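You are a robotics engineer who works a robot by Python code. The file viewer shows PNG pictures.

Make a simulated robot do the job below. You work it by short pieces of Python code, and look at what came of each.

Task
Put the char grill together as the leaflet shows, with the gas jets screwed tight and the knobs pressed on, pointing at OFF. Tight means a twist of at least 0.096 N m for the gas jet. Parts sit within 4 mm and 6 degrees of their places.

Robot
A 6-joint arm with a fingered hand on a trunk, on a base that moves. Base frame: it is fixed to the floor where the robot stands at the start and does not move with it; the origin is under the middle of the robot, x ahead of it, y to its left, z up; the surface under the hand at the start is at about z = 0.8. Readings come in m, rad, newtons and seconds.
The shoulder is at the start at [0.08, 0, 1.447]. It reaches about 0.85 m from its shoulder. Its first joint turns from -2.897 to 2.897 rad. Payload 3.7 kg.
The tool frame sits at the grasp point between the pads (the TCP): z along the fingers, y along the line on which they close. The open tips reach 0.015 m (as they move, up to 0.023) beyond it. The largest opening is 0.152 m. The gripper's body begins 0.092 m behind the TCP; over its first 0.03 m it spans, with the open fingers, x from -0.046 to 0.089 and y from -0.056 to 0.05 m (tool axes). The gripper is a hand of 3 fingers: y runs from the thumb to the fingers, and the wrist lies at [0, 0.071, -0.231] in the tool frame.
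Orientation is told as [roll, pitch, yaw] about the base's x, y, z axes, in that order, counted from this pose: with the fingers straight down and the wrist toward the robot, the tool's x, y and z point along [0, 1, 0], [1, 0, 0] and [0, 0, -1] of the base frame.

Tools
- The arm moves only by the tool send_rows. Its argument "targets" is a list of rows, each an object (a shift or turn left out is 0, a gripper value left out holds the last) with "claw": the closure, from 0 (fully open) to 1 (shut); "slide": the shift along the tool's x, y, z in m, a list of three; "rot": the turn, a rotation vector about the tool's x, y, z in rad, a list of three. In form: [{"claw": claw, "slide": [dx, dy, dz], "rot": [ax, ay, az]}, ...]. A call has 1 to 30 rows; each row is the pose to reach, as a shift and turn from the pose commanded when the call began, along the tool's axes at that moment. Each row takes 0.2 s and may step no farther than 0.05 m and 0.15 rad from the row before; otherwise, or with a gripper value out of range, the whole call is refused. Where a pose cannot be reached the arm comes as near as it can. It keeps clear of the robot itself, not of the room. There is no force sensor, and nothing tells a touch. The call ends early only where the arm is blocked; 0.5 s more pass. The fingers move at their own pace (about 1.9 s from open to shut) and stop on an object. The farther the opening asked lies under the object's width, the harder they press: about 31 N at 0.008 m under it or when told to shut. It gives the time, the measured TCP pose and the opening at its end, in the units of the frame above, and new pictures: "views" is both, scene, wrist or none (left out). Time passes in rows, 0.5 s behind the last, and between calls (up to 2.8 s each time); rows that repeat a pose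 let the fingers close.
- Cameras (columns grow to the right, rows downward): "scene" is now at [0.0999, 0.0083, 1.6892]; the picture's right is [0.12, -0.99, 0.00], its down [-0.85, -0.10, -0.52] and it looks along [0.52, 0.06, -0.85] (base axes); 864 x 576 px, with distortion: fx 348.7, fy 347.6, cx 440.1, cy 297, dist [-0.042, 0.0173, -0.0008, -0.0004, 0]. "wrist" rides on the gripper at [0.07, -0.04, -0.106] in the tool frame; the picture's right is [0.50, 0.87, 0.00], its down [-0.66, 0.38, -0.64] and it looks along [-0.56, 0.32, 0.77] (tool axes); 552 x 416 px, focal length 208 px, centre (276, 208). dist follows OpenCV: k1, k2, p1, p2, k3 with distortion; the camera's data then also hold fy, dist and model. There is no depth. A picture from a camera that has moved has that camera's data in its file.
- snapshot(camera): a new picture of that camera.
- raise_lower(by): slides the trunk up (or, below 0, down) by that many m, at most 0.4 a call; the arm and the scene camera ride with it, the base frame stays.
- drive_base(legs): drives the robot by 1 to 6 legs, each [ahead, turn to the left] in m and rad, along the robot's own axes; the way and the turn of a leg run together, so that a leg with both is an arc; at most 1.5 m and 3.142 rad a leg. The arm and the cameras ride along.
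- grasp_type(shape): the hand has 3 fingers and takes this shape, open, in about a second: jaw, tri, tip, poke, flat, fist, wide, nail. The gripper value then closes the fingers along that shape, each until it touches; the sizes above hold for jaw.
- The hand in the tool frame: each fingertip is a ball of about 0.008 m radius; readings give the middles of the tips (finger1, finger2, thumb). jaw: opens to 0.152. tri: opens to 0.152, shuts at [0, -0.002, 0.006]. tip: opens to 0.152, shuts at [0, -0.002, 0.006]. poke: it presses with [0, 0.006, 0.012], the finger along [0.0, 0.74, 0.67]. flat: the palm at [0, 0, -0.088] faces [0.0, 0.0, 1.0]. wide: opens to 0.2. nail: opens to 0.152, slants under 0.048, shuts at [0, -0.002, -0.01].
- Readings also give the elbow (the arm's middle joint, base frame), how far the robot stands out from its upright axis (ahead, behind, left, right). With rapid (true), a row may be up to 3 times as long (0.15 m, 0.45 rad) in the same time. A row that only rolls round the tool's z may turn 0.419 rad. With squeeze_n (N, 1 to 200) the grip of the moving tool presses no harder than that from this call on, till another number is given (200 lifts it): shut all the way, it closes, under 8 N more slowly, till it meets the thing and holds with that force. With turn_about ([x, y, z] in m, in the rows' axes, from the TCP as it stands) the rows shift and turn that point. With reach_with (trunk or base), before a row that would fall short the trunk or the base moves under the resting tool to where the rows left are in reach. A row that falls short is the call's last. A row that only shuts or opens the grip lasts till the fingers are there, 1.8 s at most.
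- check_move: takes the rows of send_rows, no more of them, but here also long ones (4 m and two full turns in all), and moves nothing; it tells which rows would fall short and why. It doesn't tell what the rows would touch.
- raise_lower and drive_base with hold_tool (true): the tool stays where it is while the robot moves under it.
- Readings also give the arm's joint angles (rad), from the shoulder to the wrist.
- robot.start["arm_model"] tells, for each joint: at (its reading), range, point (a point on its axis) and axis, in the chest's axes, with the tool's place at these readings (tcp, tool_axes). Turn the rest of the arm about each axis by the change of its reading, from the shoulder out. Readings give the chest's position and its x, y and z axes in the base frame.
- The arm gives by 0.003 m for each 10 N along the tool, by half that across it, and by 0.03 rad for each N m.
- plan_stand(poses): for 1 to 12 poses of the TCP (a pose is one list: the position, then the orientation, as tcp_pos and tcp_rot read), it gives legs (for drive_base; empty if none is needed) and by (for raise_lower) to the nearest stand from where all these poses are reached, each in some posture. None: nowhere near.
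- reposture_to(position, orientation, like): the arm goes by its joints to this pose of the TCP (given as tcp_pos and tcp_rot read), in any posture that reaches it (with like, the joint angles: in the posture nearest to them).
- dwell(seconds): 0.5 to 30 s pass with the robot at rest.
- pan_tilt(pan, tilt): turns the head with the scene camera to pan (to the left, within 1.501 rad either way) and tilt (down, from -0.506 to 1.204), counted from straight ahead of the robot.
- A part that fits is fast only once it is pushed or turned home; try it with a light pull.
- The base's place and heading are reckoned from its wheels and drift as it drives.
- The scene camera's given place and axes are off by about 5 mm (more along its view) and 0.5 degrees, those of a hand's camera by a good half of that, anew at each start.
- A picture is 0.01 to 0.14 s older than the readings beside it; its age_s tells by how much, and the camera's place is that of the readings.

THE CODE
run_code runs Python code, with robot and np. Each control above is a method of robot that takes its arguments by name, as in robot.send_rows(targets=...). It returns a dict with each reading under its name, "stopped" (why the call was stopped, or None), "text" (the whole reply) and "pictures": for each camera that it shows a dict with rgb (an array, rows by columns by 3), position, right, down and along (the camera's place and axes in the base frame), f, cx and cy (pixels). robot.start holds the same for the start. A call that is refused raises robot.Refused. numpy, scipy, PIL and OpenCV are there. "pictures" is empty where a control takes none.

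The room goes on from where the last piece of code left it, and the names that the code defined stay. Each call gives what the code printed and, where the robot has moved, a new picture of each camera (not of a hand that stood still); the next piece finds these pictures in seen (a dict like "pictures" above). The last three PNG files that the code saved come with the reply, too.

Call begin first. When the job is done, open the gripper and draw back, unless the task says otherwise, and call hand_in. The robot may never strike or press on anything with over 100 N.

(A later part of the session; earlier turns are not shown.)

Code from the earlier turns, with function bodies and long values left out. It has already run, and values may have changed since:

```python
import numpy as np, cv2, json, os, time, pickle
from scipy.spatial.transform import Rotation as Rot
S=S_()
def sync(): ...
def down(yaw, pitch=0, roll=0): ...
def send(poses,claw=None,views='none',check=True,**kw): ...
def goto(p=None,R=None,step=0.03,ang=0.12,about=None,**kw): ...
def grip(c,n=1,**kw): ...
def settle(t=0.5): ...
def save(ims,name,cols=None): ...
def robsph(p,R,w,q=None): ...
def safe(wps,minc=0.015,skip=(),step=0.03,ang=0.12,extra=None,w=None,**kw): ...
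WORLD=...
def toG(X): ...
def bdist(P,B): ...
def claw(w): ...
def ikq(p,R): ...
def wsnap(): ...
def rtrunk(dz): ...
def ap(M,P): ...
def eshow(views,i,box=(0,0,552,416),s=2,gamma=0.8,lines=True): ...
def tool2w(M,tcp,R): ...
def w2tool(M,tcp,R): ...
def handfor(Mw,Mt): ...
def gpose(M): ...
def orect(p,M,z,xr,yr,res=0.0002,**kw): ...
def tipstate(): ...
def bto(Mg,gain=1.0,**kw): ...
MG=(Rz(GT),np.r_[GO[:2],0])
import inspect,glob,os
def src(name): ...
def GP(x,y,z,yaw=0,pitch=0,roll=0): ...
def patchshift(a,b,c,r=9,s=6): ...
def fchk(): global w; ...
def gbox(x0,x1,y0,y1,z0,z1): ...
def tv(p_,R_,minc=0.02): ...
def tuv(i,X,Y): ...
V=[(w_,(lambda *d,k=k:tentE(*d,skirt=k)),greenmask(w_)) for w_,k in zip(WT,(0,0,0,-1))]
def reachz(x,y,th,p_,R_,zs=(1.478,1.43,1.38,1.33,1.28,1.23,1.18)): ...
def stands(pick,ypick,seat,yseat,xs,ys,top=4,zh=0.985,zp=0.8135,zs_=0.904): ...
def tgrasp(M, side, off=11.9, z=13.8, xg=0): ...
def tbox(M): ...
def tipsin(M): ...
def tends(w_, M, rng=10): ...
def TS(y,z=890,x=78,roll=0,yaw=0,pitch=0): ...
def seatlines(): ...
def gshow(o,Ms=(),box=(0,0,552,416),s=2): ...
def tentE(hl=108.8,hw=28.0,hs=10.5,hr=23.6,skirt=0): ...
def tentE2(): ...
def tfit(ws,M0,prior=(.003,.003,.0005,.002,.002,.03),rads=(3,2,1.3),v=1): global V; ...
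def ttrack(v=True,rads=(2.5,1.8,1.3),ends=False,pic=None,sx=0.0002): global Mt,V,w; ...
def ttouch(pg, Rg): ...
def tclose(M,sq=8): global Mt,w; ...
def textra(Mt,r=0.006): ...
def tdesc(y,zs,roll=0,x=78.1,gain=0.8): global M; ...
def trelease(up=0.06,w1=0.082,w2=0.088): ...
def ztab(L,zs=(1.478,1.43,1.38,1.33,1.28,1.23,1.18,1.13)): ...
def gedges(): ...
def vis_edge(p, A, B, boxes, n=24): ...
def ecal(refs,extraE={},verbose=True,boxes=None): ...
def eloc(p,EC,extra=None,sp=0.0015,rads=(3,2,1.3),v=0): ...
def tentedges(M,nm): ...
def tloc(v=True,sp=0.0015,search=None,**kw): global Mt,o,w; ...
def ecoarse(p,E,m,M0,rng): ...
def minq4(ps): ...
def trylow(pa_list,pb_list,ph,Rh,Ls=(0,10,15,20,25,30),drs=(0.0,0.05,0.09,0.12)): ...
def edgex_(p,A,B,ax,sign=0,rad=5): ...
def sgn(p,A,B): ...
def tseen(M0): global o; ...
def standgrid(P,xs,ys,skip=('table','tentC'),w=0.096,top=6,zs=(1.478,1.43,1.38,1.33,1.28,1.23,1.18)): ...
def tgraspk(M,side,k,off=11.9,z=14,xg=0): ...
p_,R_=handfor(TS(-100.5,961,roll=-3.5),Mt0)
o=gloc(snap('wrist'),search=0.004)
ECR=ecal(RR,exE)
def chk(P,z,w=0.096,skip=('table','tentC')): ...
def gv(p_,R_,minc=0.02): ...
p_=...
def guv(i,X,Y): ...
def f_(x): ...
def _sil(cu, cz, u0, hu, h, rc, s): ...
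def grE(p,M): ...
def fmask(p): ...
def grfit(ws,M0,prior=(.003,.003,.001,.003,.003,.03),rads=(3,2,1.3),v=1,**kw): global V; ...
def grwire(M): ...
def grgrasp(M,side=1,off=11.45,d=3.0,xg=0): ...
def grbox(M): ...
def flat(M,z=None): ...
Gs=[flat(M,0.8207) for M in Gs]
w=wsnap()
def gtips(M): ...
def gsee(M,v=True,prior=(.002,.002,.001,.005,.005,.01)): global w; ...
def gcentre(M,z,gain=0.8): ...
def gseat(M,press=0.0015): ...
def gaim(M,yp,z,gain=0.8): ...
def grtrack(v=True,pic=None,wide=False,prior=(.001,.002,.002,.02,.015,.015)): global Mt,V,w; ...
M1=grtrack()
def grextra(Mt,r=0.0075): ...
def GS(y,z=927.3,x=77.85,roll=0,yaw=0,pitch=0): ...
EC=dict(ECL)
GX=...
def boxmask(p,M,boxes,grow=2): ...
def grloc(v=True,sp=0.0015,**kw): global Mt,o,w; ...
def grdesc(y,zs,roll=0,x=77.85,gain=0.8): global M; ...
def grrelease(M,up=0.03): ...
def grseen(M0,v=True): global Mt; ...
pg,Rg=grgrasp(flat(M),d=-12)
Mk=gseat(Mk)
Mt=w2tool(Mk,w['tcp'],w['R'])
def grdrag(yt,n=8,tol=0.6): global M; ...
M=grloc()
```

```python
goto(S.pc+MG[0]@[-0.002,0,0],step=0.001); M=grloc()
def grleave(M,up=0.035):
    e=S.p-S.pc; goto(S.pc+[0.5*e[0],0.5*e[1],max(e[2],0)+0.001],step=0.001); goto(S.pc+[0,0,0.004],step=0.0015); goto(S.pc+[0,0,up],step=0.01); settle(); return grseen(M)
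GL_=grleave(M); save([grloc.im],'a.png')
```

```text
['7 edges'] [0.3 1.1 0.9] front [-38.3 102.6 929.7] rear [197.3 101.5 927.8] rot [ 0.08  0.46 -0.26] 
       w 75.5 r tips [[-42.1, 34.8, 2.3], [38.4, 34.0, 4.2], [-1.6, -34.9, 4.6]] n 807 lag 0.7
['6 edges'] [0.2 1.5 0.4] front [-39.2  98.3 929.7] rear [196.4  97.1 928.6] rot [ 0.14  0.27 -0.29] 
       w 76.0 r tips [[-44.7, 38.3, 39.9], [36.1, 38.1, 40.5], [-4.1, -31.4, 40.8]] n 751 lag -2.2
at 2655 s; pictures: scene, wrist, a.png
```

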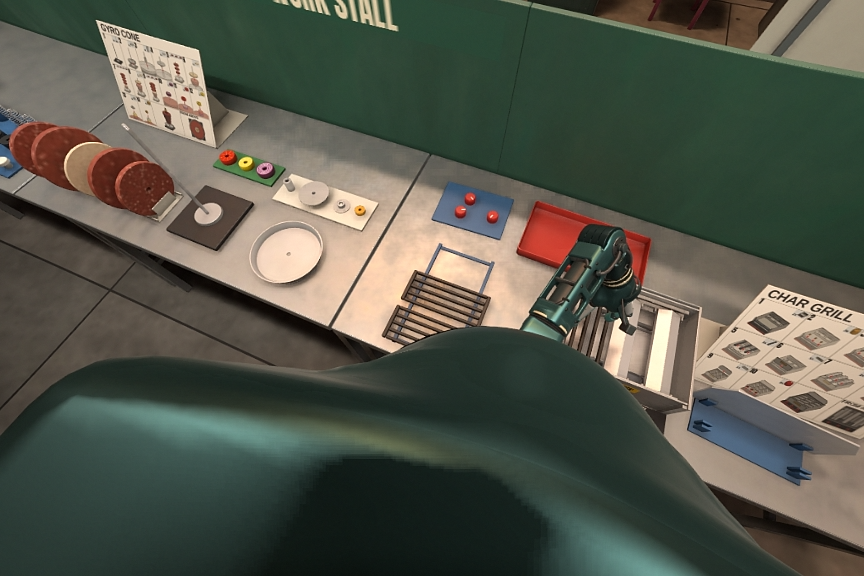

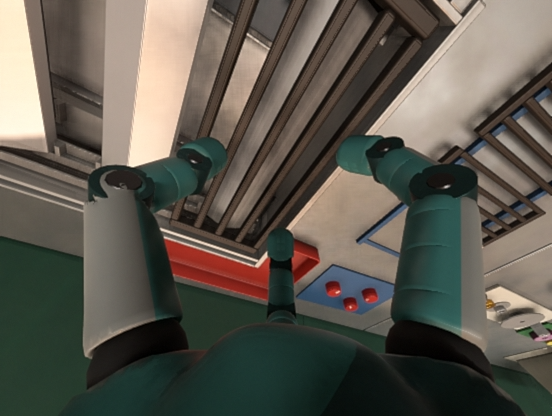

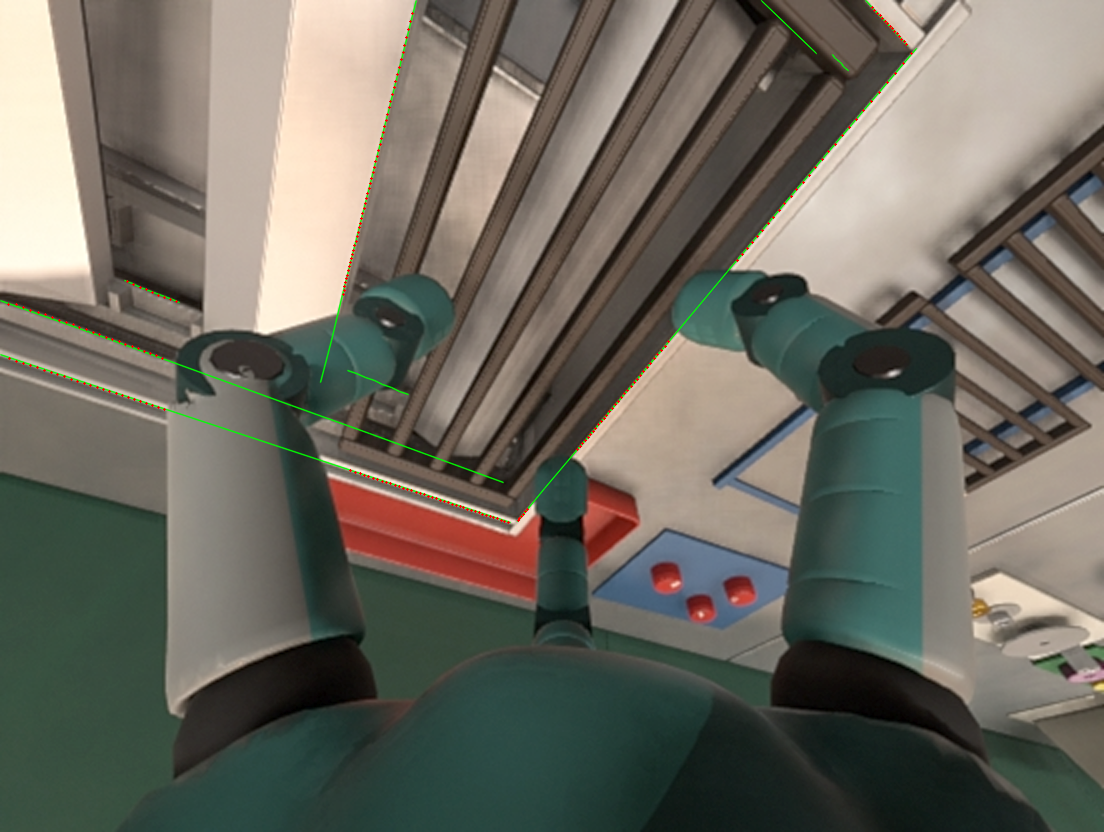

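```python
M=grtrack(pic=o); print(gpose(M)); a_=eshow(V,0,(200,0,552,290),3)
save([a_,orect(o,MG,929,(-50,60),(40,165),0.00015,grid=0.01,gamma=0.6)],'a.png')
```

```text
w 76.0 r [ 586.2 -103.5  929.1] [ 0.04  0.39 -3.17] tips [[-44.8, 38.2, 39.9], [36.0, 38.0, 40.7], [-4.2, -31.5, 40.8]] n 751 lag [-2.4 -2.  -2.2]
(array([ 78.7,  97.7, 929.1]), array([ 0.05,  0.39, -0.27]))
at 2655 s; pictures: none, as the robot has not moved
```

```python
save([eshow(V,0,(200,0,552,290),2.5),orect(o,MG,929,(-50,60),(40,165),0.0002,grid=0.01,gamma=0.6)],'c.png'); print(os.path.getsize('a.png'),os.path.getsize('c.png'))
```

```text
1361041 989734
at 2655 s; pictures: c.png
```

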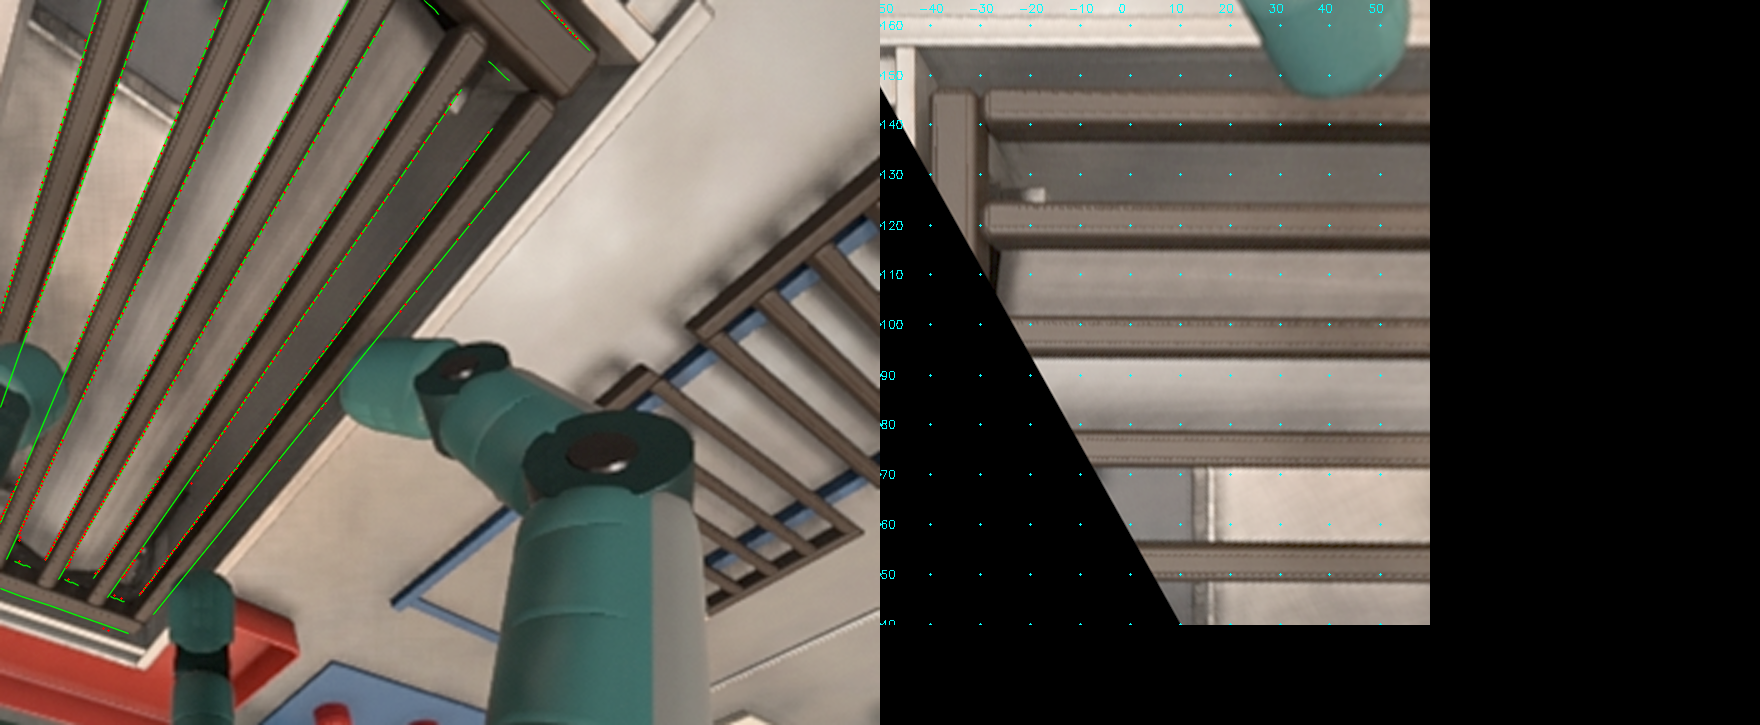

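```python
def grreseat(M):
    global Mt
    pg,Rg=grgrasp((flat(M)[0],M[1]),d=-12); goto(pg,Rg); settle(); M=grseen(M,v=False); Mk=tool2w(Mt,w['tcp'],w['R'])
    Mk=gseat(Mk,press=0.001); Mt=w2tool(Mk,w['tcp'],w['R']); return grloc()
rtrunk(-0.025); M=grreseat(M); grdrag(102.3)
print(np.round((S.p-S.pc)*1000,1))
rtrunk(0.025); GL_=grseen(M)
```

```text
w 74.6 r [ 585.6 -104.7  928.9] [ 0.18  0.35 -3.12] tips [[-39.2, 34.0, 2.3], [40.8, 34.2, 3.3], [0.8, -33.0, 2.9]] lag [-1.9 -2.4  1.3]
['7 edges'] [0.6 1.3 0. ] front [-39.1  98.1 929.7] rear [196.5  97.4 928.1] rot [ 0.15  0.38 -0.17] 
       w 74.6 r tips [[-39.3, 34.0, 2.3], [40.7, 34.3, 3.3], [0.7, -33.0, 2.9]] n 818 lag 1.3
['7 edges'] [0.6 1.  0.2] front [-39.  100.4 929.7] rear [196.6  99.3 928.2] rot [ 0.09  0.36 -0.27] 
       w 75.3 r tips [[-38.1, 34.0, 2.6], [39.8, 35.1, 3.6], [0.7, -34.4, 3.4]] n 815 lag 1.0
['6 edges'] [ 0.8  0.2 -0.1] front [-38.6 102.5 929.7] rear [197.  101.1 928. ] rot [ 0.05  0.42 -0.33] 
       w 73.9 r tips [[-38.2, 34.0, 3.0], [39.6, 35.1, 4.0], [0.5, -34.4, 3.8]] n 823 lag 1.0
[-1.9 -3.   1. ]
['7 edges'] [0.8 0.8 0.8] front [-38.6 103.5 929.7] rear [196.9 102.7 927.6] rot [-0.01  0.51 -0.21] 
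       w 76.0 r tips [[-39.2, 35.6, 25.5], [40.1, 34.8, 26.1], [0.8, -33.3, 26.2]] n 816 lag -1.3
at 2662 s; pictures: scene, wrist
```

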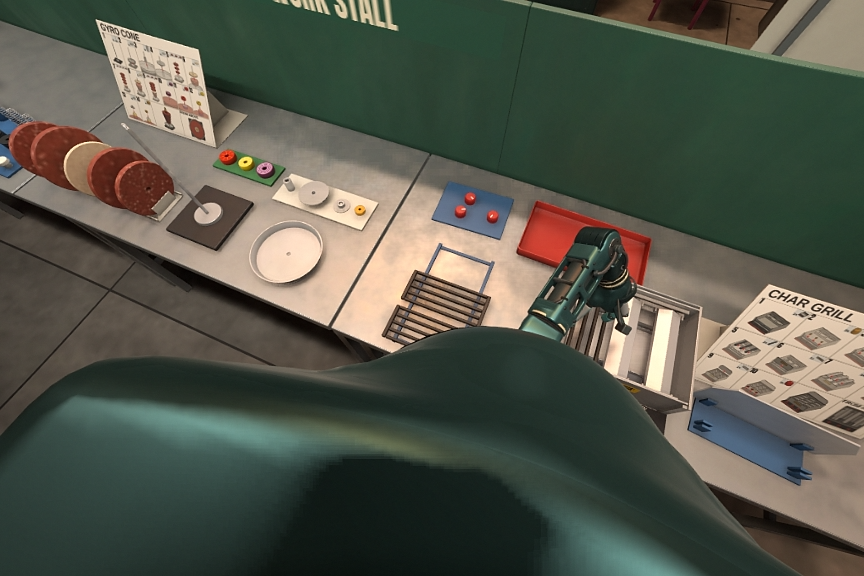

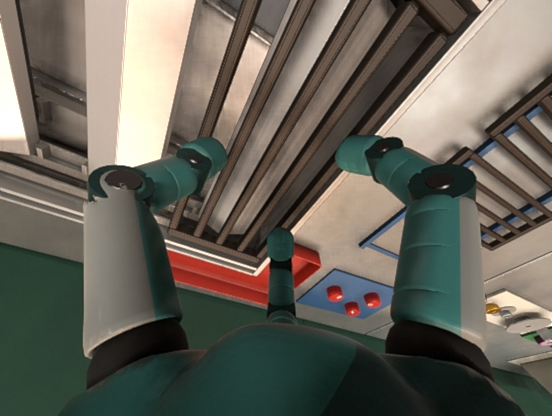

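```python
WORLD['ggL']=grbox(GL_); GRP=[GL_]
def grpick(i,yp=58.7,d=5.8,trunk=1.44):
    global M1,Mt,GX
    MGr=Gs[i]; pg,Rg=grgrasp(MGr,off=19,d=d)
    grip(claw(0.141),1,squeeze_n=200)
    safe([(np.r_[S.pc[:2],max(S.pc[2],0.985)],S.Rc),(np.array([0.60,0.10,0.985]),down(125)),(np.r_[pg[:2],0.93],Rg)],minc=0.012)
    if abs(S.chest[2]-trunk)>0.01: rtrunk(trunk-S.chest[2])
    goto(pg+[0,0,0.03],Rg); settle(); M1=gsee(MGr,prior=(.003,.003,.001,.003,.003,.02),v=False); M1=gsee(M1)
    if i>0:
        Mm=grfit([w],Gs[i-1],v=0); e=((ap(Mm,[(-70,-49.7,0),(70,-49.7,0)])-M1[1])@M1[0]*1000)[:,1]; print('next at',e); yp=min(60,(49.7+e.min())/2)
        if e.min()<66.8: raise RuntimeError('gap')
    for z in (11,8): gaim(M1,yp,z); M1=gsee(M1,v=False)
    for z in (2,-2,-d):
        gaim(M1,yp,z,0.5 if z>0 else 0.3); M1=gsee(M1)
        if S.p[2]-S.pc[2]>0.003: raise RuntimeError('blocked')
    grip(1,3,squeeze_n=8); M1=gsee(M1); grip(1,2,squeeze_n=17); Mt=w2tool(M1,w['tcp'],w['R']); M1=grtrack(wide=True)
    goto(S.pc+[0,0,0.005],step=0.002); M1=grtrack(wide=True); goto(S.pc+[0,0,0.010],step=0.003); M1=grtrack(); GX=grextra(Mt); del WORLD['gr%d'%i]
rtrunk(1.478-S.chest[2]); sync(); grpick(1); save([eshow(V,0)],'a.png')
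```

```text
w 140.9 r [565.5 254.9 820.9] [ 0.04 -0.26 87.35] tips [[-68.5, 57.6, 24.8], [67.7, 58.7, 24.4], [-0.7, -59.9, 24.8]] lag [-0.2 -0.7  0.5]
next at [70.6429 70.6536]
w 140.9 r [566.3 254.8 820.3] [ 0.07 -0.27 87.36] tips [[-67.9, 59.5, 2.4], [68.3, 60.7, 2.0], [-0.1, -58.0, 2.5]] lag [-0.4 -0.1 -0.3]
w 140.9 r [565.9 254.7 820.9] [ 0.12 -0.27 87.43] tips [[-68.0, 59.6, -1.3], [68.2, 60.8, -1.8], [-0.1, -57.9, -1.2]] lag [-0.7 -0.1  0.6]
w 140.9 r [566.1 254.2 820.7] [ 0.12 -0.18 87.32] tips [[-68.7, 59.4, -5.7], [67.5, 60.6, -6.2], [-0.8, -58.0, -5.6]] lag [-0.1 -0.6  0.4]
w 130.9 r [566.2 254.3 820.2] [ 0.16 -0.19 87.38] tips [[-62.3, 55.9, -5.3], [61.7, 56.4, -6.9], [-1.1, -56.3, -5.3]] lag [-0.5 -0.9  0.4]
w 124.7 r [568.  254.9 821.1] [ 0.11 -0.18 87.94] tips [[-56.0, 55.8, -6.3], [56.7, 56.2, -7.8], [-1.5, -54.9, -5.2]] n 1052 lag [-1.   0.2  1. ]
w 122.8 r [568.4 255.3 820.5] [ 0.05 -0.08 87.92] tips [[-54.3, 55.1, -5.1], [55.6, 55.0, -5.8], [-1.0, -54.7, -5.0]] n 1047 lag [-1.6  0.3 -3.7]
w 122.1 r [568.7 255.8 832.8] [ 0.18  0.2  87.82] tips [[-54.5, 55.1, -5.4], [55.4, 54.9, -6.0], [-1.3, -54.7, -4.9]] n 1060 lag [-1.2  0.3 -0.7]
at 2680 s; pictures: scene, wrist, a.png
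```

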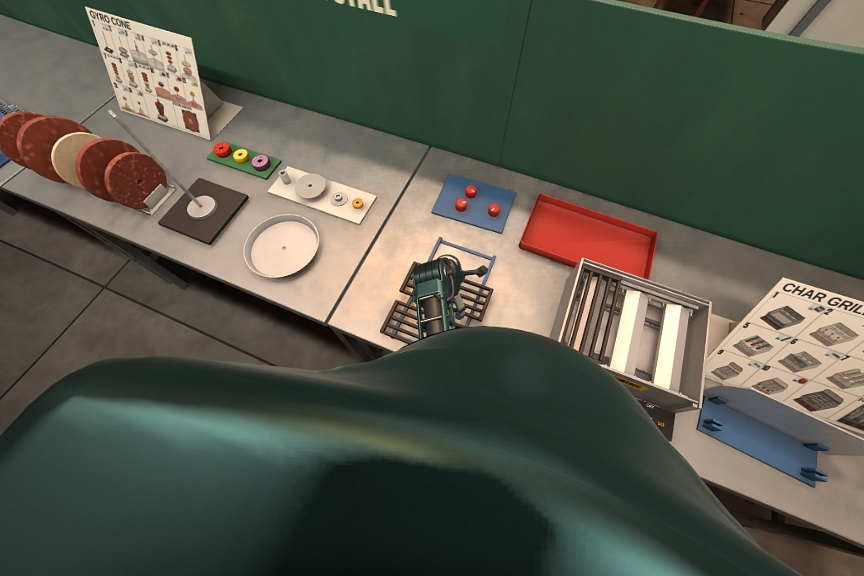

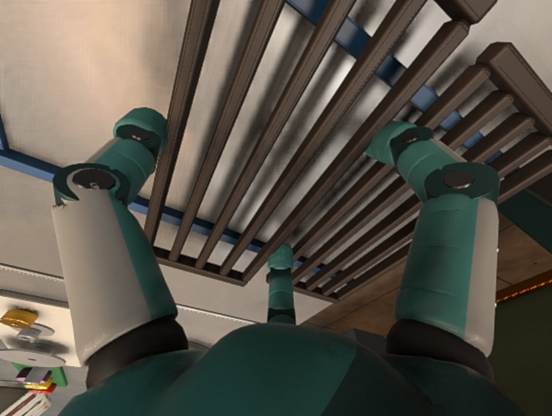

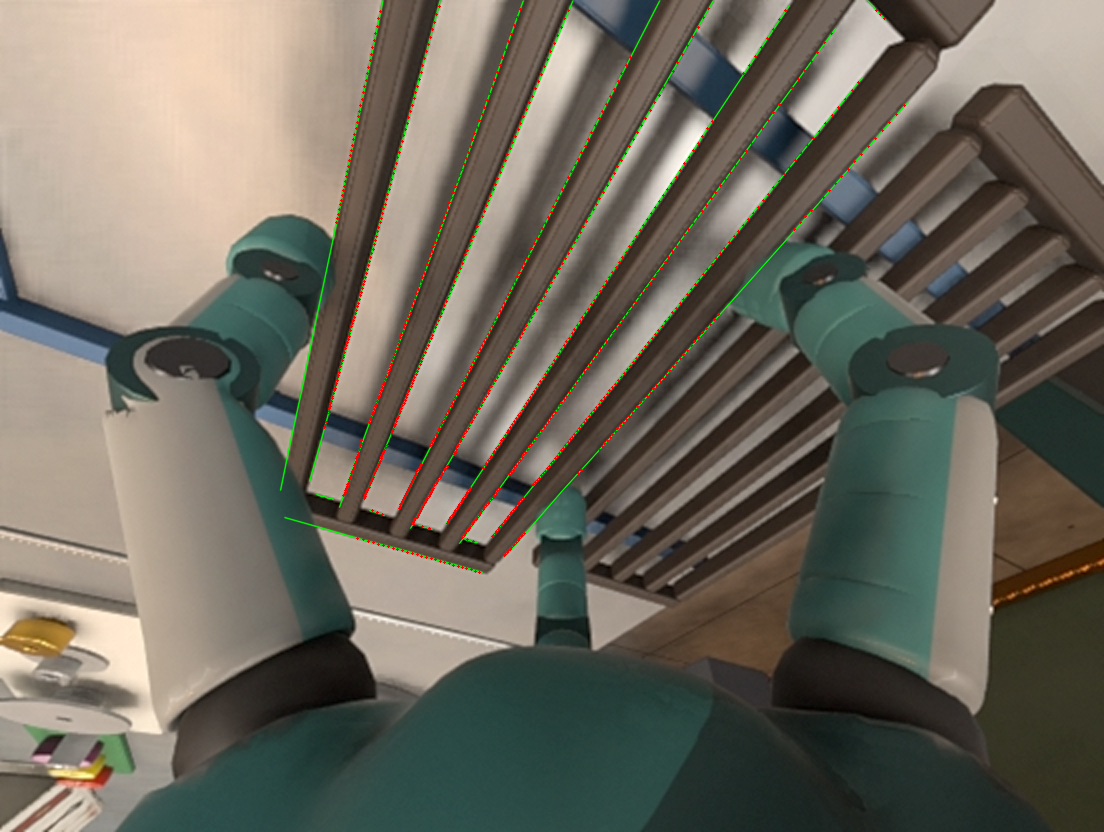

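```python
EC['R1']=ECR['R1']; EC['gtM1']=ECR['gtM1']
ph,Rh=handfor(GS(-78,972),Mt)
safe([(np.r_[S.pc[:2],ph[2]+0.01],S.Rc),(np.array([0.60,0.07,ph[2]+0.01]),down(125)),(ph+[0,0.08,0.005],Rh),(ph,Rh)],extra=GX,minc=0.015,step=0.02,ang=0.08); rtrunk(-0.018); M=grloc(sp=0.002)
grdesc(-78,(950,),gain=0.9); print(grloc.used,S.q); save([grloc.im],'a.png')
```

```text
['10 edges'] [-0.6  1.8  0.1] front [-42.2 -77.  953.2] rear [193.4 -77.3 951.5] rot [ 0.17  0.42 -0.07] 
       w 120.1 r tips [[-53.8, 55.1, -4.9], [55.3, 55.2, -4.8], [-2.2, -54.8, -2.7]] n 1067 lag 0.1
['11 edges'] [-1.   1.2  0.4] front [-40.6 -77.3 950.6] rear [195.  -77.8 951.1] rot [-0.14 -0.11 -0.14] 
       w 120.3 r tips [[-53.8, 55.1, -5.0], [55.3, 55.2, -4.4], [-2.2, -54.8, -2.4]] n 1071 lag 0.5
[(0, 3), (1, 5), (2, 12), (3, 9), (4, 8), (5, 7), (6, 41), (8, 59), (9, 42), (11, 40), (12, 6)] [ 0.59   0.665  0.     1.073 -0.581 -1.346 -2.115]
at 2692 s; pictures: scene, wrist, a.png
```

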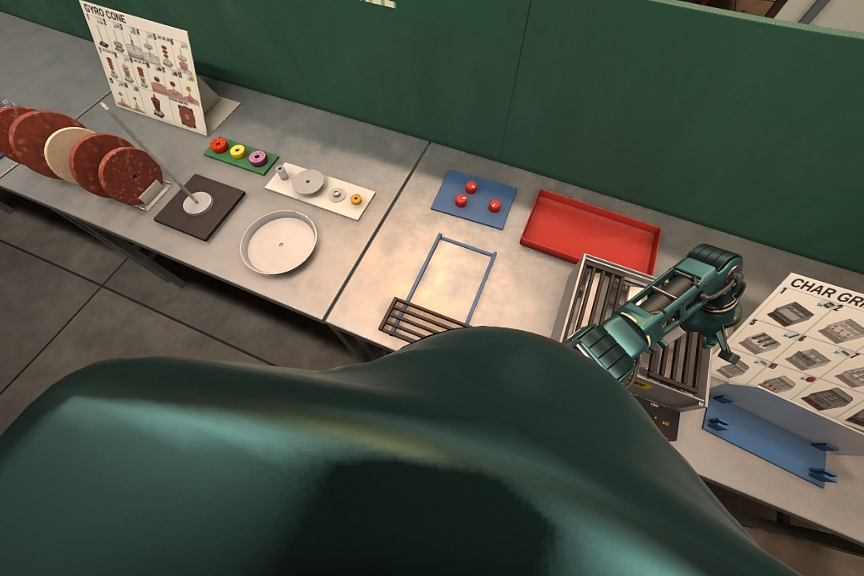

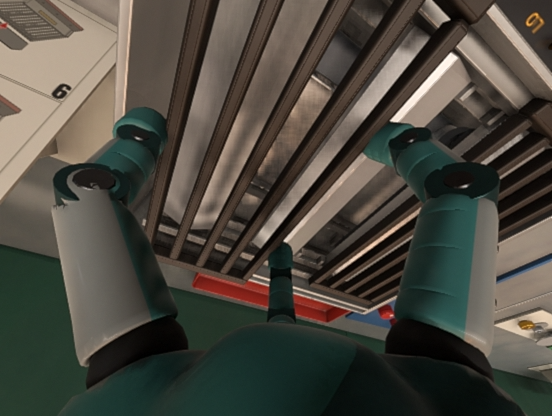

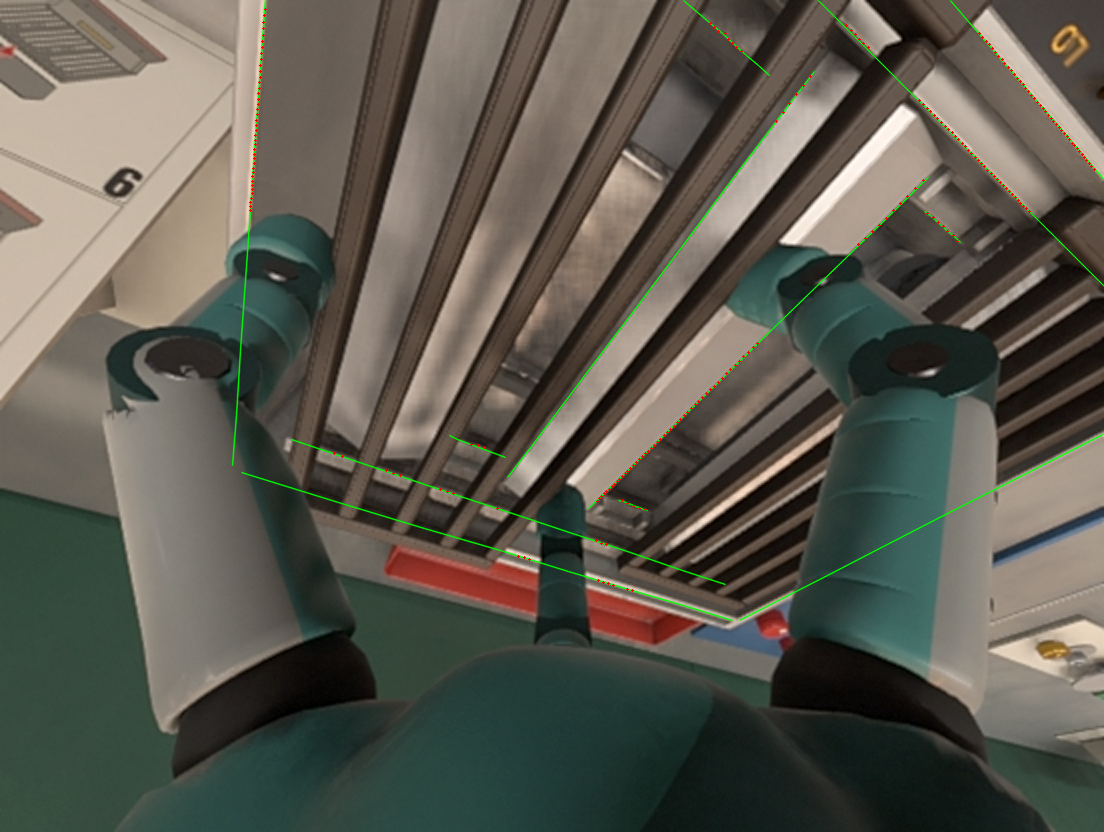

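```python
def grsettle(n=4,dz=0.002):
    global M
    for i in range(n):
        z0=M[1][2]; goto(S.pc+[0,0,-dz]); M=grloc()
        if z0-M[1][2]<0.35*dz and S.p[2]-S.pc[2]>0: break
if grdesc(-78,(942,935,931),x=78.0,gain=0.6): grsettle()
```

```text
['11 edges'] [-0.2  1.3 -0.1] front [-40.4 -77.9 941.4] rear [195.2 -78.6 941.9] rot [-0.2  -0.14 -0.17] 
       w 120.3 r tips [[-53.9, 55.2, -5.0], [55.2, 55.2, -4.3], [-2.3, -54.8, -2.5]] n 1070 lag -0.5
['10 edges'] [-0.2  1.  -0. ] front [-40.4 -77.9 935.5] rear [195.2 -77.5 934.4] rot [-0.02  0.28  0.1 ] 
       w 120.2 r tips [[-53.8, 55.2, -5.0], [55.3, 55.2, -4.3], [-2.3, -54.8, -2.4]] n 1036 lag -0.1
['9 edges'] [-0.3  1.1  0.1] front [-38.8 -77.9 931.6] rear [196.8 -76.4 928.9] rot [-0.14  0.66  0.36] 
       w 120.3 r tips [[-54.0, 55.2, -5.0], [55.1, 55.1, -3.7], [-2.5, -54.8, -2.3]] n 1013 lag -0.2
['8 edges'] [0.1 1.6 0. ] front [-38.9 -78.3 929.8] rear [196.7 -77.4 928.9] rot [-0.27  0.21  0.21] 
       w 120.2 r tips [[-53.9, 55.1, -4.8], [55.2, 55.1, -4.2], [-2.4, -54.8, -2.4]] n 1005 lag 0.4
['9 edges'] [0.4 1.4 0. ] front [-38.7 -79.1 929.8] rear [196.9 -77.8 928.5] rot [-0.06  0.33  0.31] 
       w 120.1 r tips [[-54.0, 55.2, -5.0], [55.1, 55.1, -4.3], [-2.5, -54.8, -2.4]] n 1003 lag 2.1
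at 2696 s; pictures: scene, wrist
```

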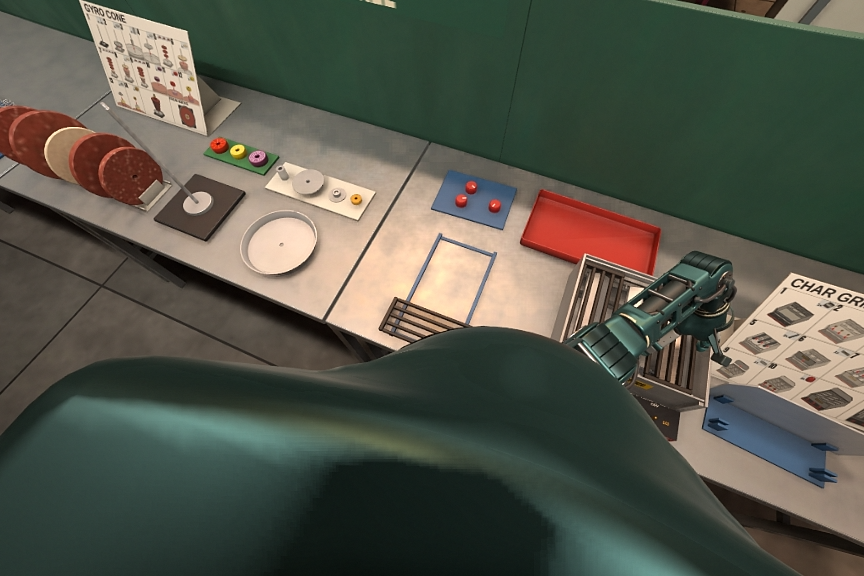

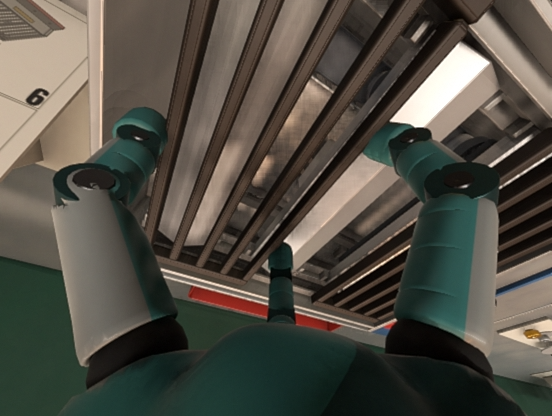

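```python
grrelease(M); M=grseen(M); grip(claw(0.0755),2)
print(chk(grgrasp(GS(-102.3,929.2),d=-3),S.chest[2],w=0.076,skip=()))
M=grreseat(M); grdrag(-102.0); print(np.round((S.p-S.pc)*1000,1))
rtrunk(0.025); GR_=grseen(M); save([grloc.im],'a.png')
```

```text
('w 144.7 r', array([80.2, 81. , 81.3]), array([6.2, 6.2, 5.5]))
['10 edges'] [-0.3  1.8 -0.1] front [-39.5 -78.3 929.4] rear [196.1 -75.1 929. ] rot [0.01 0.09 0.77] 
       w 144.6 r tips [[-71.7, 61.3, 26.1], [70.1, 59.8, 27.1], [-3.0, -62.1, 27.1]] n 1011 lag -0.0
(np.float64(1.4222), 0.74, 0.78, 0.006, 'gR')
w 74.2 r [ 577.7 -278.4  928.4] [ 0.07  0.07 -2.06] tips [[-37.8, 34.5, 2.4], [40.7, 34.6, 3.1], [1.2, -34.7, 2.5]] lag [-1.8  0.   1. ]
['10 edges'] [-0.6  0.7  0.5] front [-39.5 -78.1 929.2] rear [196.1 -75.3 928.7] rot [0.02 0.12 0.68] 
       w 74.2 r tips [[-37.8, 34.5, 2.4], [40.7, 34.6, 3.1], [1.2, -34.7, 2.5]] n 870 lag 1.0
['10 edges'] [-0.   0.5 -0.2] front [-40.  -81.6 929.5] rear [195.6 -79.  928.6] rot [0.17 0.22 0.64] 
       w 74.9 r tips [[-39.4, 33.0, 1.4], [42.1, 33.6, 3.4], [1.0, -34.3, 3.8]] n 882 lag 2.0
['7 edges'] [-0.6  1.3  0.2] front [-39.5 -88.3 929.2] rear [196.1 -86.1 928.8] rot [-0.15  0.1   0.53] 
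       w 75.4 r tips [[-39.3, 34.4, 3.4], [41.3, 34.0, 2.8], [1.1, -34.1, 3.6]] n 877 lag 1.1
['7 edges'] [-0.2  1.   1.4] front [-39.5 -95.8 929.3] rear [196.1 -93.8 928.7] rot [-0.08  0.15  0.48] 
       w 75.7 r tips [[-39.4, 34.6, 3.4], [41.2, 34.3, 3.0], [1.1, -33.9, 3.6]] n 890 lag 0.8
['9 edges'] [ 0.4  1.1 -0.7] front [ -39.1 -100.8  929.4] rear [196.5 -99.2 928.6] rot [0.04 0.19 0.39] 
       w 75.2 r tips [[-39.6, 34.8, 3.4], [39.2, 35.6, 2.7], [1.0, -34.1, 3.7]] n 882 lag 3.3
['8 edges'] [-0.1  1.2  0.7] front [ -39.3 -102.5  929.4] rear [ 196.3 -100.9  928.8] rot [0.09 0.16 0.39] 
       w 74.9 r tips [[-39.6, 34.9, 3.6], [39.2, 35.7, 2.9], [1.0, -34.0, 4.1]] n 885 lag 1.2
[-2.   3.4  1.2]
['8 edges'] [-0.6  0.9  0.7] front [ -41.4 -103.6  929.1] rear [ 194.2 -102.1  930.6] rot [ 0.13 -0.37  0.39] 
       w 75.1 r tips [[-36.7, 33.1, 25.9], [41.8, 32.7, 25.3], [2.5, -35.8, 26.3]] n 846 lag 0.5
at 2715 s; pictures: scene, wrist, a.png
```

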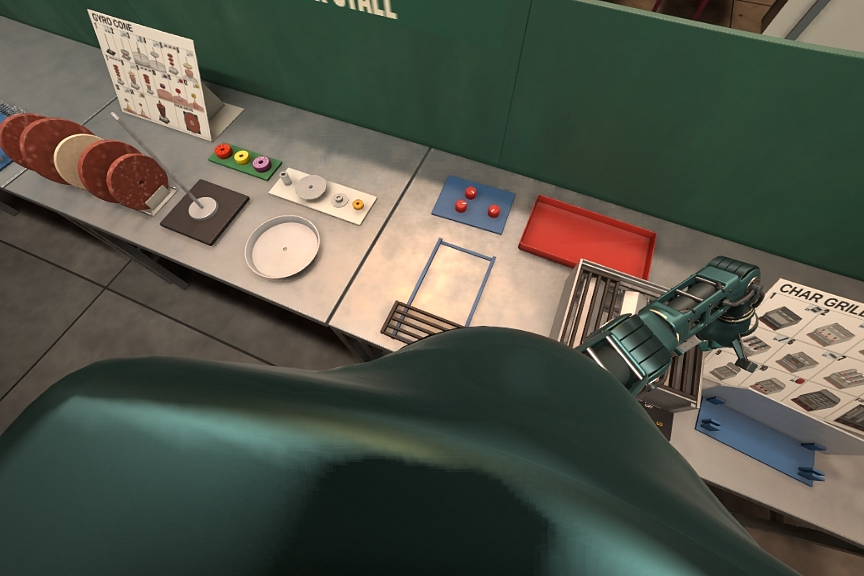

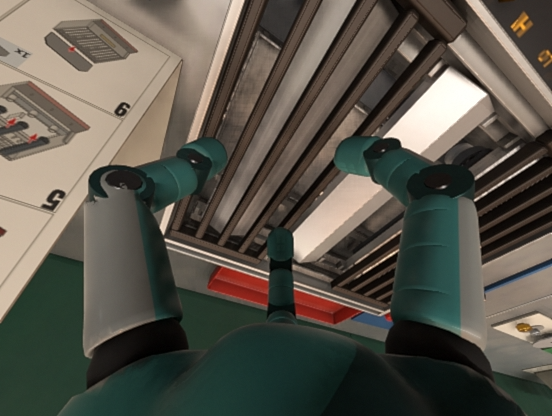

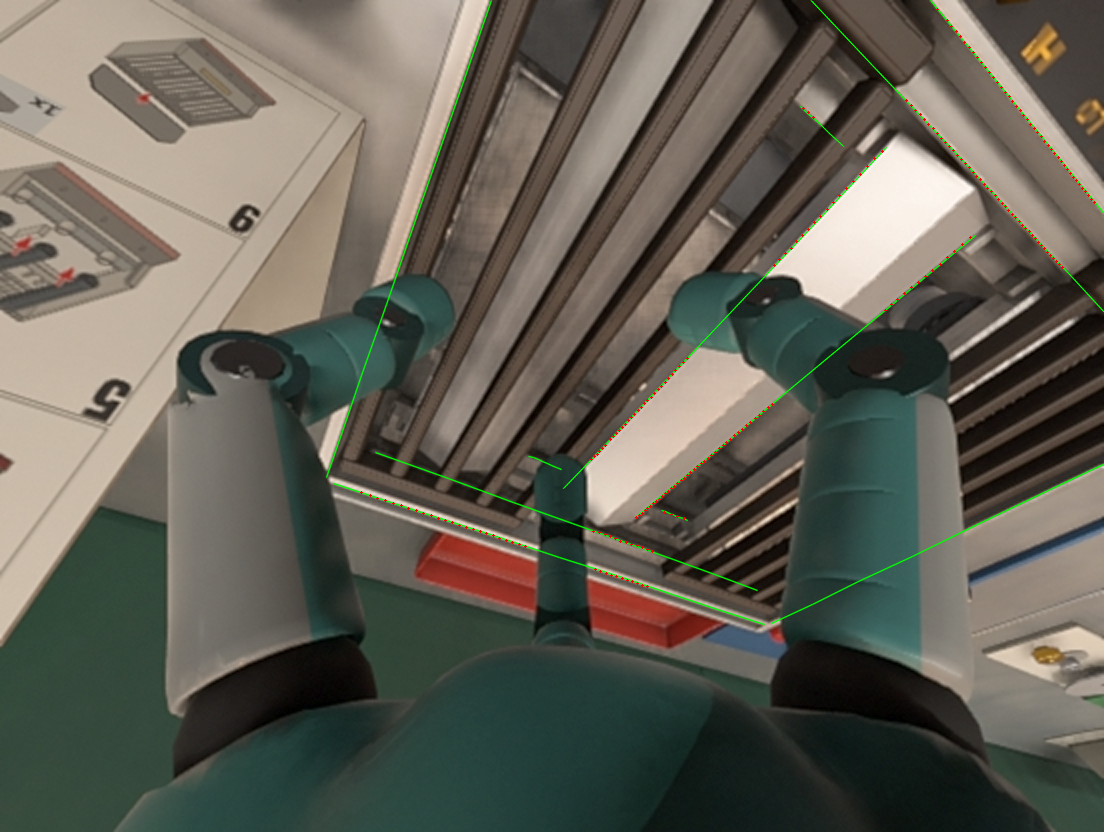

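```python
WORLD['ggR']=grbox(GR_); GRP=[GL_,GR_]
rtrunk(1.478-S.chest[2]); sync(); grpick(0,yp=60,d=6.5,trunk=1.478); grip(1,2,squeeze_n=20); M1=grtrack(); save([eshow(V,0)],'a.png')
def tiltpose(dl,up=0,h=11.8,yR=-53.2):
    th=np.arcsin(h/(99.4-dl)); u=np.array([np.cos(th),-np.sin(th)]); n=np.array([np.sin(th),np.cos(th)])
    c=np.array([yR,929.2])+u*(49.7-dl)+n*h
    return GS(c[0],c[1]+up,roll=-np.degrees(th),x=77.9)
print(gpose(tiltpose(18)))
p_,R_=handfor(tiltpose(18),Mt); print(ikq(p_,R_),[(k,np.round(np.min(bdist(robsph(p_,R_,0.125),WORLD[k]))*1000,1)) for k in ('ggL','ggR','gtM','gL')], np.round([toG(p_+R_@t)*1000 for t in S.tips],1))
```

```text
trunk short 0.0250999999999999
w 141.0 r [444.7 260.  821.3] [-0.05 -0.12 87.24] tips [[-68.2, 54.3, 27.8], [69.4, 55.9, 28.1], [0.5, -63.7, 27.8]] lag [ 2.4 -1.   3.9]
w 141.0 r [445.3 260.2 821.6] [ 0.03 -0.18 87.21] tips [[-67.8, 59.4, 1.7], [69.8, 61.0, 1.8], [1.0, -58.7, 1.8]] lag [2.  1.1 3.7]
Traceback (most recent call last):
  File "code323", line 2, in <module>
    rtrunk(1.478-S.chest[2]); sync(); grpick(0,yp=60,d=6.5,trunk=1.478); grip(1,2,squeeze_n=20); M1=grtrack(); save([eshow(V,0)],'a.png')
                                      ~~~~~~^^^^^^^^^^^^^^^^^^^^^^^^^^^
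  File "code319", line 15, in grpick
    if S.p[2]-S.pc[2]>0.003: raise RuntimeError('blocked')
                             ^^^^^^^^^^^^^^^^^^^^^^^^^^^^^
RuntimeError: blocked
at 2728 s; pictures: scene, wrist
```

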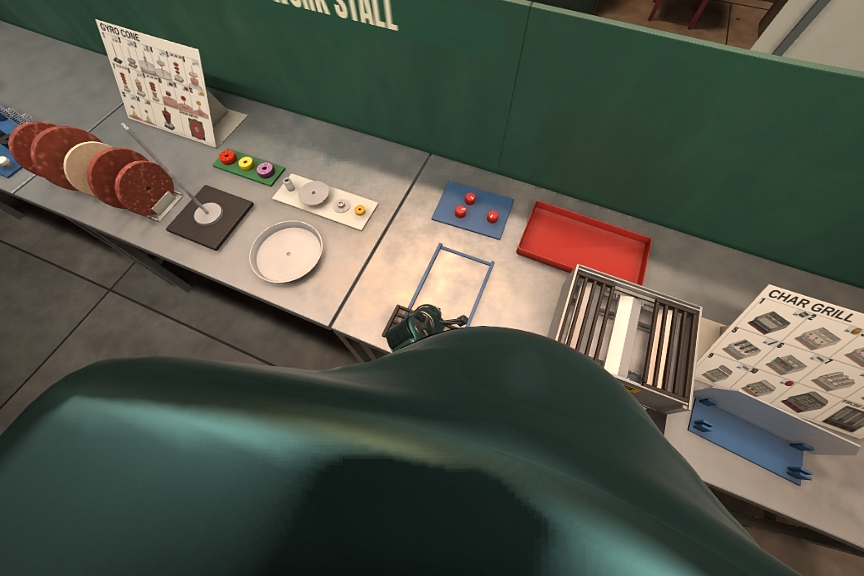

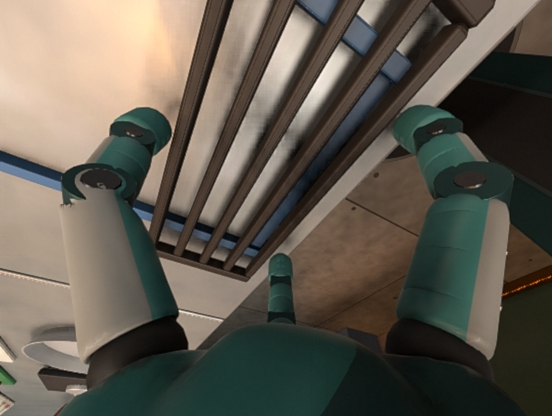

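```python
sync()
for z in (-2,-6.5):
    gaim(M1,60,z,0.3); M1=gsee(M1)
    if S.p[2]-S.pc[2]>0.003: raise RuntimeError('blocked')
grip(1,3,squeeze_n=8); M1=gsee(M1); grip(1,2,squeeze_n=20); Mt=w2tool(M1,w['tcp'],w['R']); M1=grtrack(wide=True)
goto(S.pc+[0,0,0.005],step=0.002); M1=grtrack(wide=True); goto(S.pc+[0,0,0.010],step=0.003); M1=grtrack(); GX=grextra(Mt); del WORLD['gr0']
def tiltpose(dl,up=0,h=11.8,yR=-53.2):
    th=np.arcsin(h/(99.4-dl)); u=np.array([np.cos(th),-np.sin(th)]); n=np.array([np.sin(th),np.cos(th)])
    c=np.array([yR,929.2])+u*(49.7-dl)+n*h
    return GS(c[0],c[1]+up,roll=-np.degrees(th),x=77.9)
print(gpose(tiltpose(18)))
p_,R_=handfor(tiltpose(18),Mt); print(ikq(p_,R_),[(k,np.round(np.min(bdist(robsph(p_,R_,0.125),WORLD[k]))*1000,1)) for k in ('ggL','ggR','gtM','gL')], np.round([toG(p_+R_@t)*1000 for t in S.tips],1))
```

```text
w 141.0 r [445.  260.3 820.4] [ 0.07 -0.11 87.22] tips [[-68.7, 59.1, -2.3], [68.9, 60.7, -2.0], [0.1, -58.9, -2.1]] lag [-0.7  0.4 -1.1]
w 141.0 r [444.6 260.8 820.7] [ 0.12 -0.08 87.23] tips [[-68.2, 59.1, -7.3], [69.4, 60.6, -6.9], [0.5, -59.0, -6.9]] lag [-1.3  1.  -0.9]
w 130.5 r [444.6 260.1 820.7] [ 0.08 -0.1  87.2 ] tips [[-60.9, 56.7, -7.6], [64.1, 60.6, -7.1], [-0.6, -57.6, -7.1]] lag [-3.1 -0.2 -2. ]
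w 120.4 r [446.3 260.8 820.5] [ 0.04 -0.23 87.76] tips [[-53.5, 55.7, -7.1], [54.1, 56.2, -8.3], [-0.7, -55.8, -7.3]] n 932 lag [-3.6  0.3 -1.7]
w 118.2 r [446.7 262.5 821.9] [ 0.07  0.12 87.68] tips [[-53.3, 54.1, -7.6], [53.6, 55.6, -8.1], [-0.7, -55.3, -6.5]] n 964 lag [-2.9  2.2 -4.7]
w 117.7 r [447.6 260.5 835.2] [ 0.18  0.05 87.73] tips [[-53.6, 54.9, -7.0], [53.5, 55.4, -8.3], [-0.9, -55.4, -6.5]] n 1037 lag [-1.9 -1.1 -1.1]
(array([ 77.9, -20.1, 936.3]), array([-8.34, -0.  , -0.  ]))
(array([ 0.4236,  0.5372,  0.    ,  0.9851, -0.8043, -1.2392, -1.811 ]), np.float64(0.7679155327682954)) [('ggL', np.float64(4.9)), ('ggR', np.float64(-2.5)), ('gtM', np.float64(5.0)), ('gL', np.float64(102.5))] [[ 24.3  33.1 921.4]
 [131.4  33.5 920. ]
 [ 77.  -75.8 937.9]]
at 2734 s; pictures: scene, wrist
```

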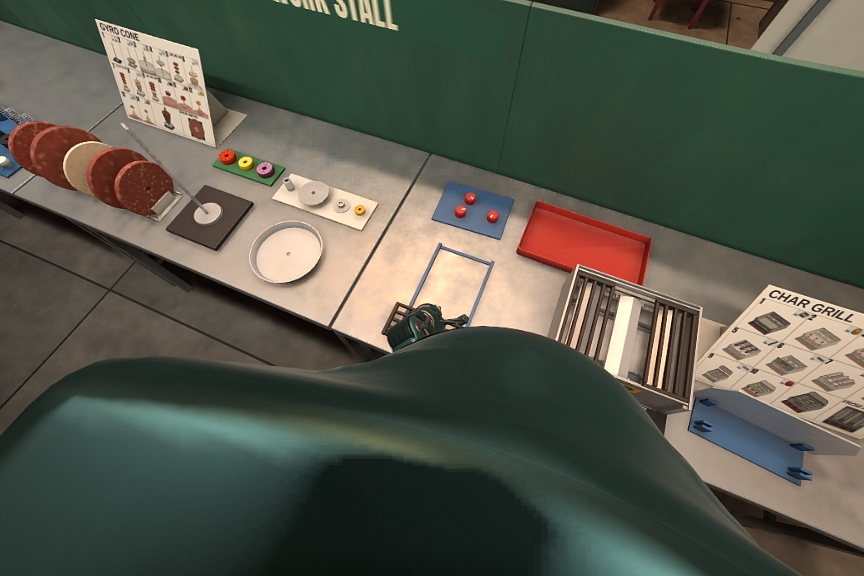

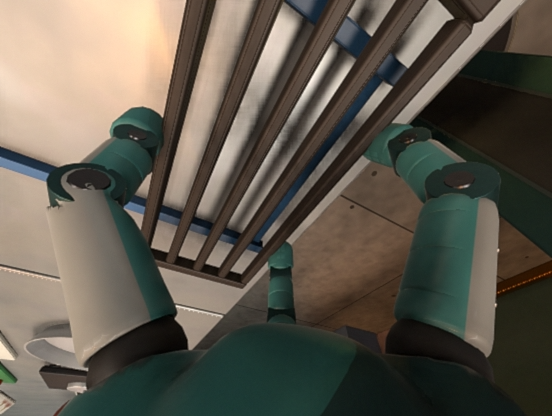

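```python
ph,Rh=handfor(GS(-20,978),Mt); p2,R2=handfor(tiltpose(18,up=26),Mt)
safe([(np.r_[S.pc[:2],0.92],S.Rc),(np.array([0.52,0.18,ph[2]]),down(150)),(np.array([0.58,0.05,ph[2]+0.005]),down(118)),(ph+[0,0.05,0],Rh),(p2,R2)],extra=GX,minc=0.006,step=0.017,ang=0.07); settle(); M=grloc(sp=0.002,wide=True)
save([grloc.im],'a.png')
```

```text
['8 edges'] [0.1 1.4 0.7] front [-41.3 -20.9 959.2] rear [194.3 -21.7 958. ] rot [-7.87  0.3  -0.15] 
       w 117.1 r tips [[-53.4, 55.2, -6.9], [53.2, 55.4, -7.2], [-1.4, -55.2, -5.0]] n 973 lag -2.8
at 2744 s; pictures: scene, wrist, a.png
```

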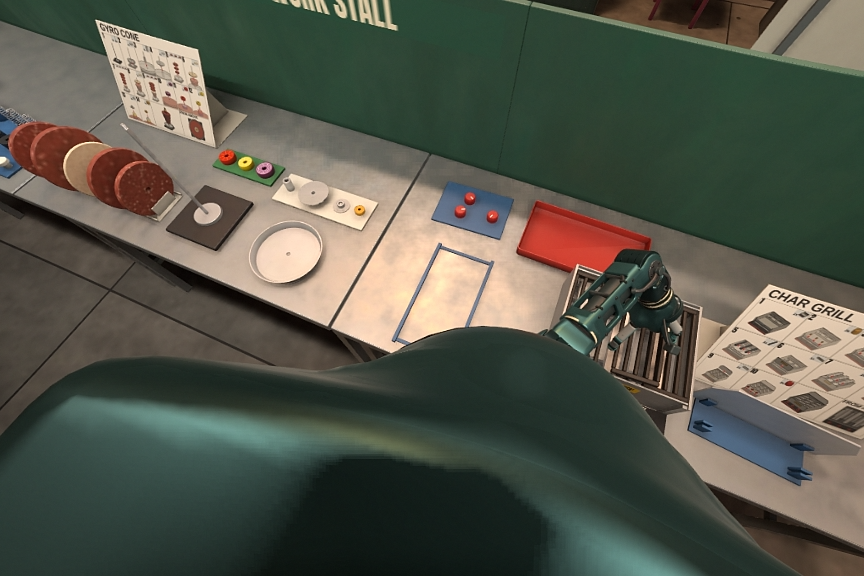

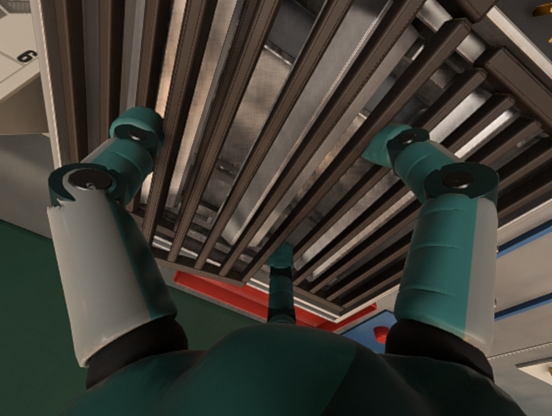

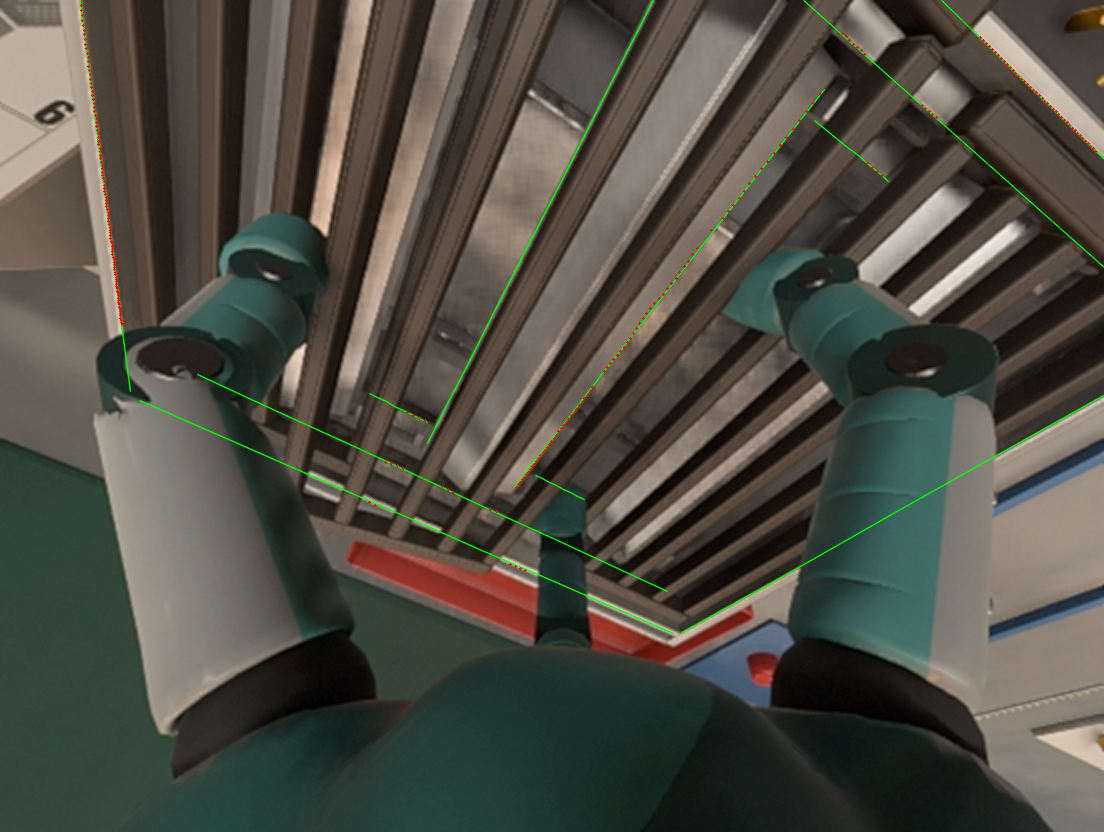

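```python
def tdn(ups,gain=0.6):
    global M
    for up in ups:
        R0_=Mt[0].copy(); bto(tiltpose(18,up=up),gain=gain,step=0.005); M=grloc()
        d=np.degrees(Rot.from_matrix(R0_.T@Mt[0]).as_rotvec())
        if abs(d[1])>0.7 or abs(d[2])>1 or S.p[2]-S.pc[2]>0.002: print('touch?',np.round(d,1)); return False
    return True
tdn((21,),0.8); c=toG(M[1])*1000
if abs(c[0]-77.9)>0.9: tdn((20,),0.7); c=toG(M[1])*1000
if abs(c[0]-77.9)<=1.1 and tdn((14,7,2)): grsettle(3,0.0015)
```

```text
['8 edges'] [0.1 2.  1.2] front [-41.4 -19.6 958.7] rear [194.2 -20.  957.2] rot [-8.    0.38 -0.07] 
       w 117.1 r tips [[-53.4, 55.2, -7.0], [53.2, 55.4, -7.1], [-1.5, -55.2, -5.0]] n 1072 lag -2.6
['8 edges'] [-0.1  1.7  1.1] front [-38.7 -19.9 956.1] rear [196.9 -20.3 955.4] rot [-8.4   0.17 -0.08] 
       w 117.1 r tips [[-53.4, 55.3, -7.0], [53.2, 55.4, -7.1], [-1.5, -55.2, -5.0]] n 1071 lag -3.8
at 2745 s; pictures: scene, wrist
```

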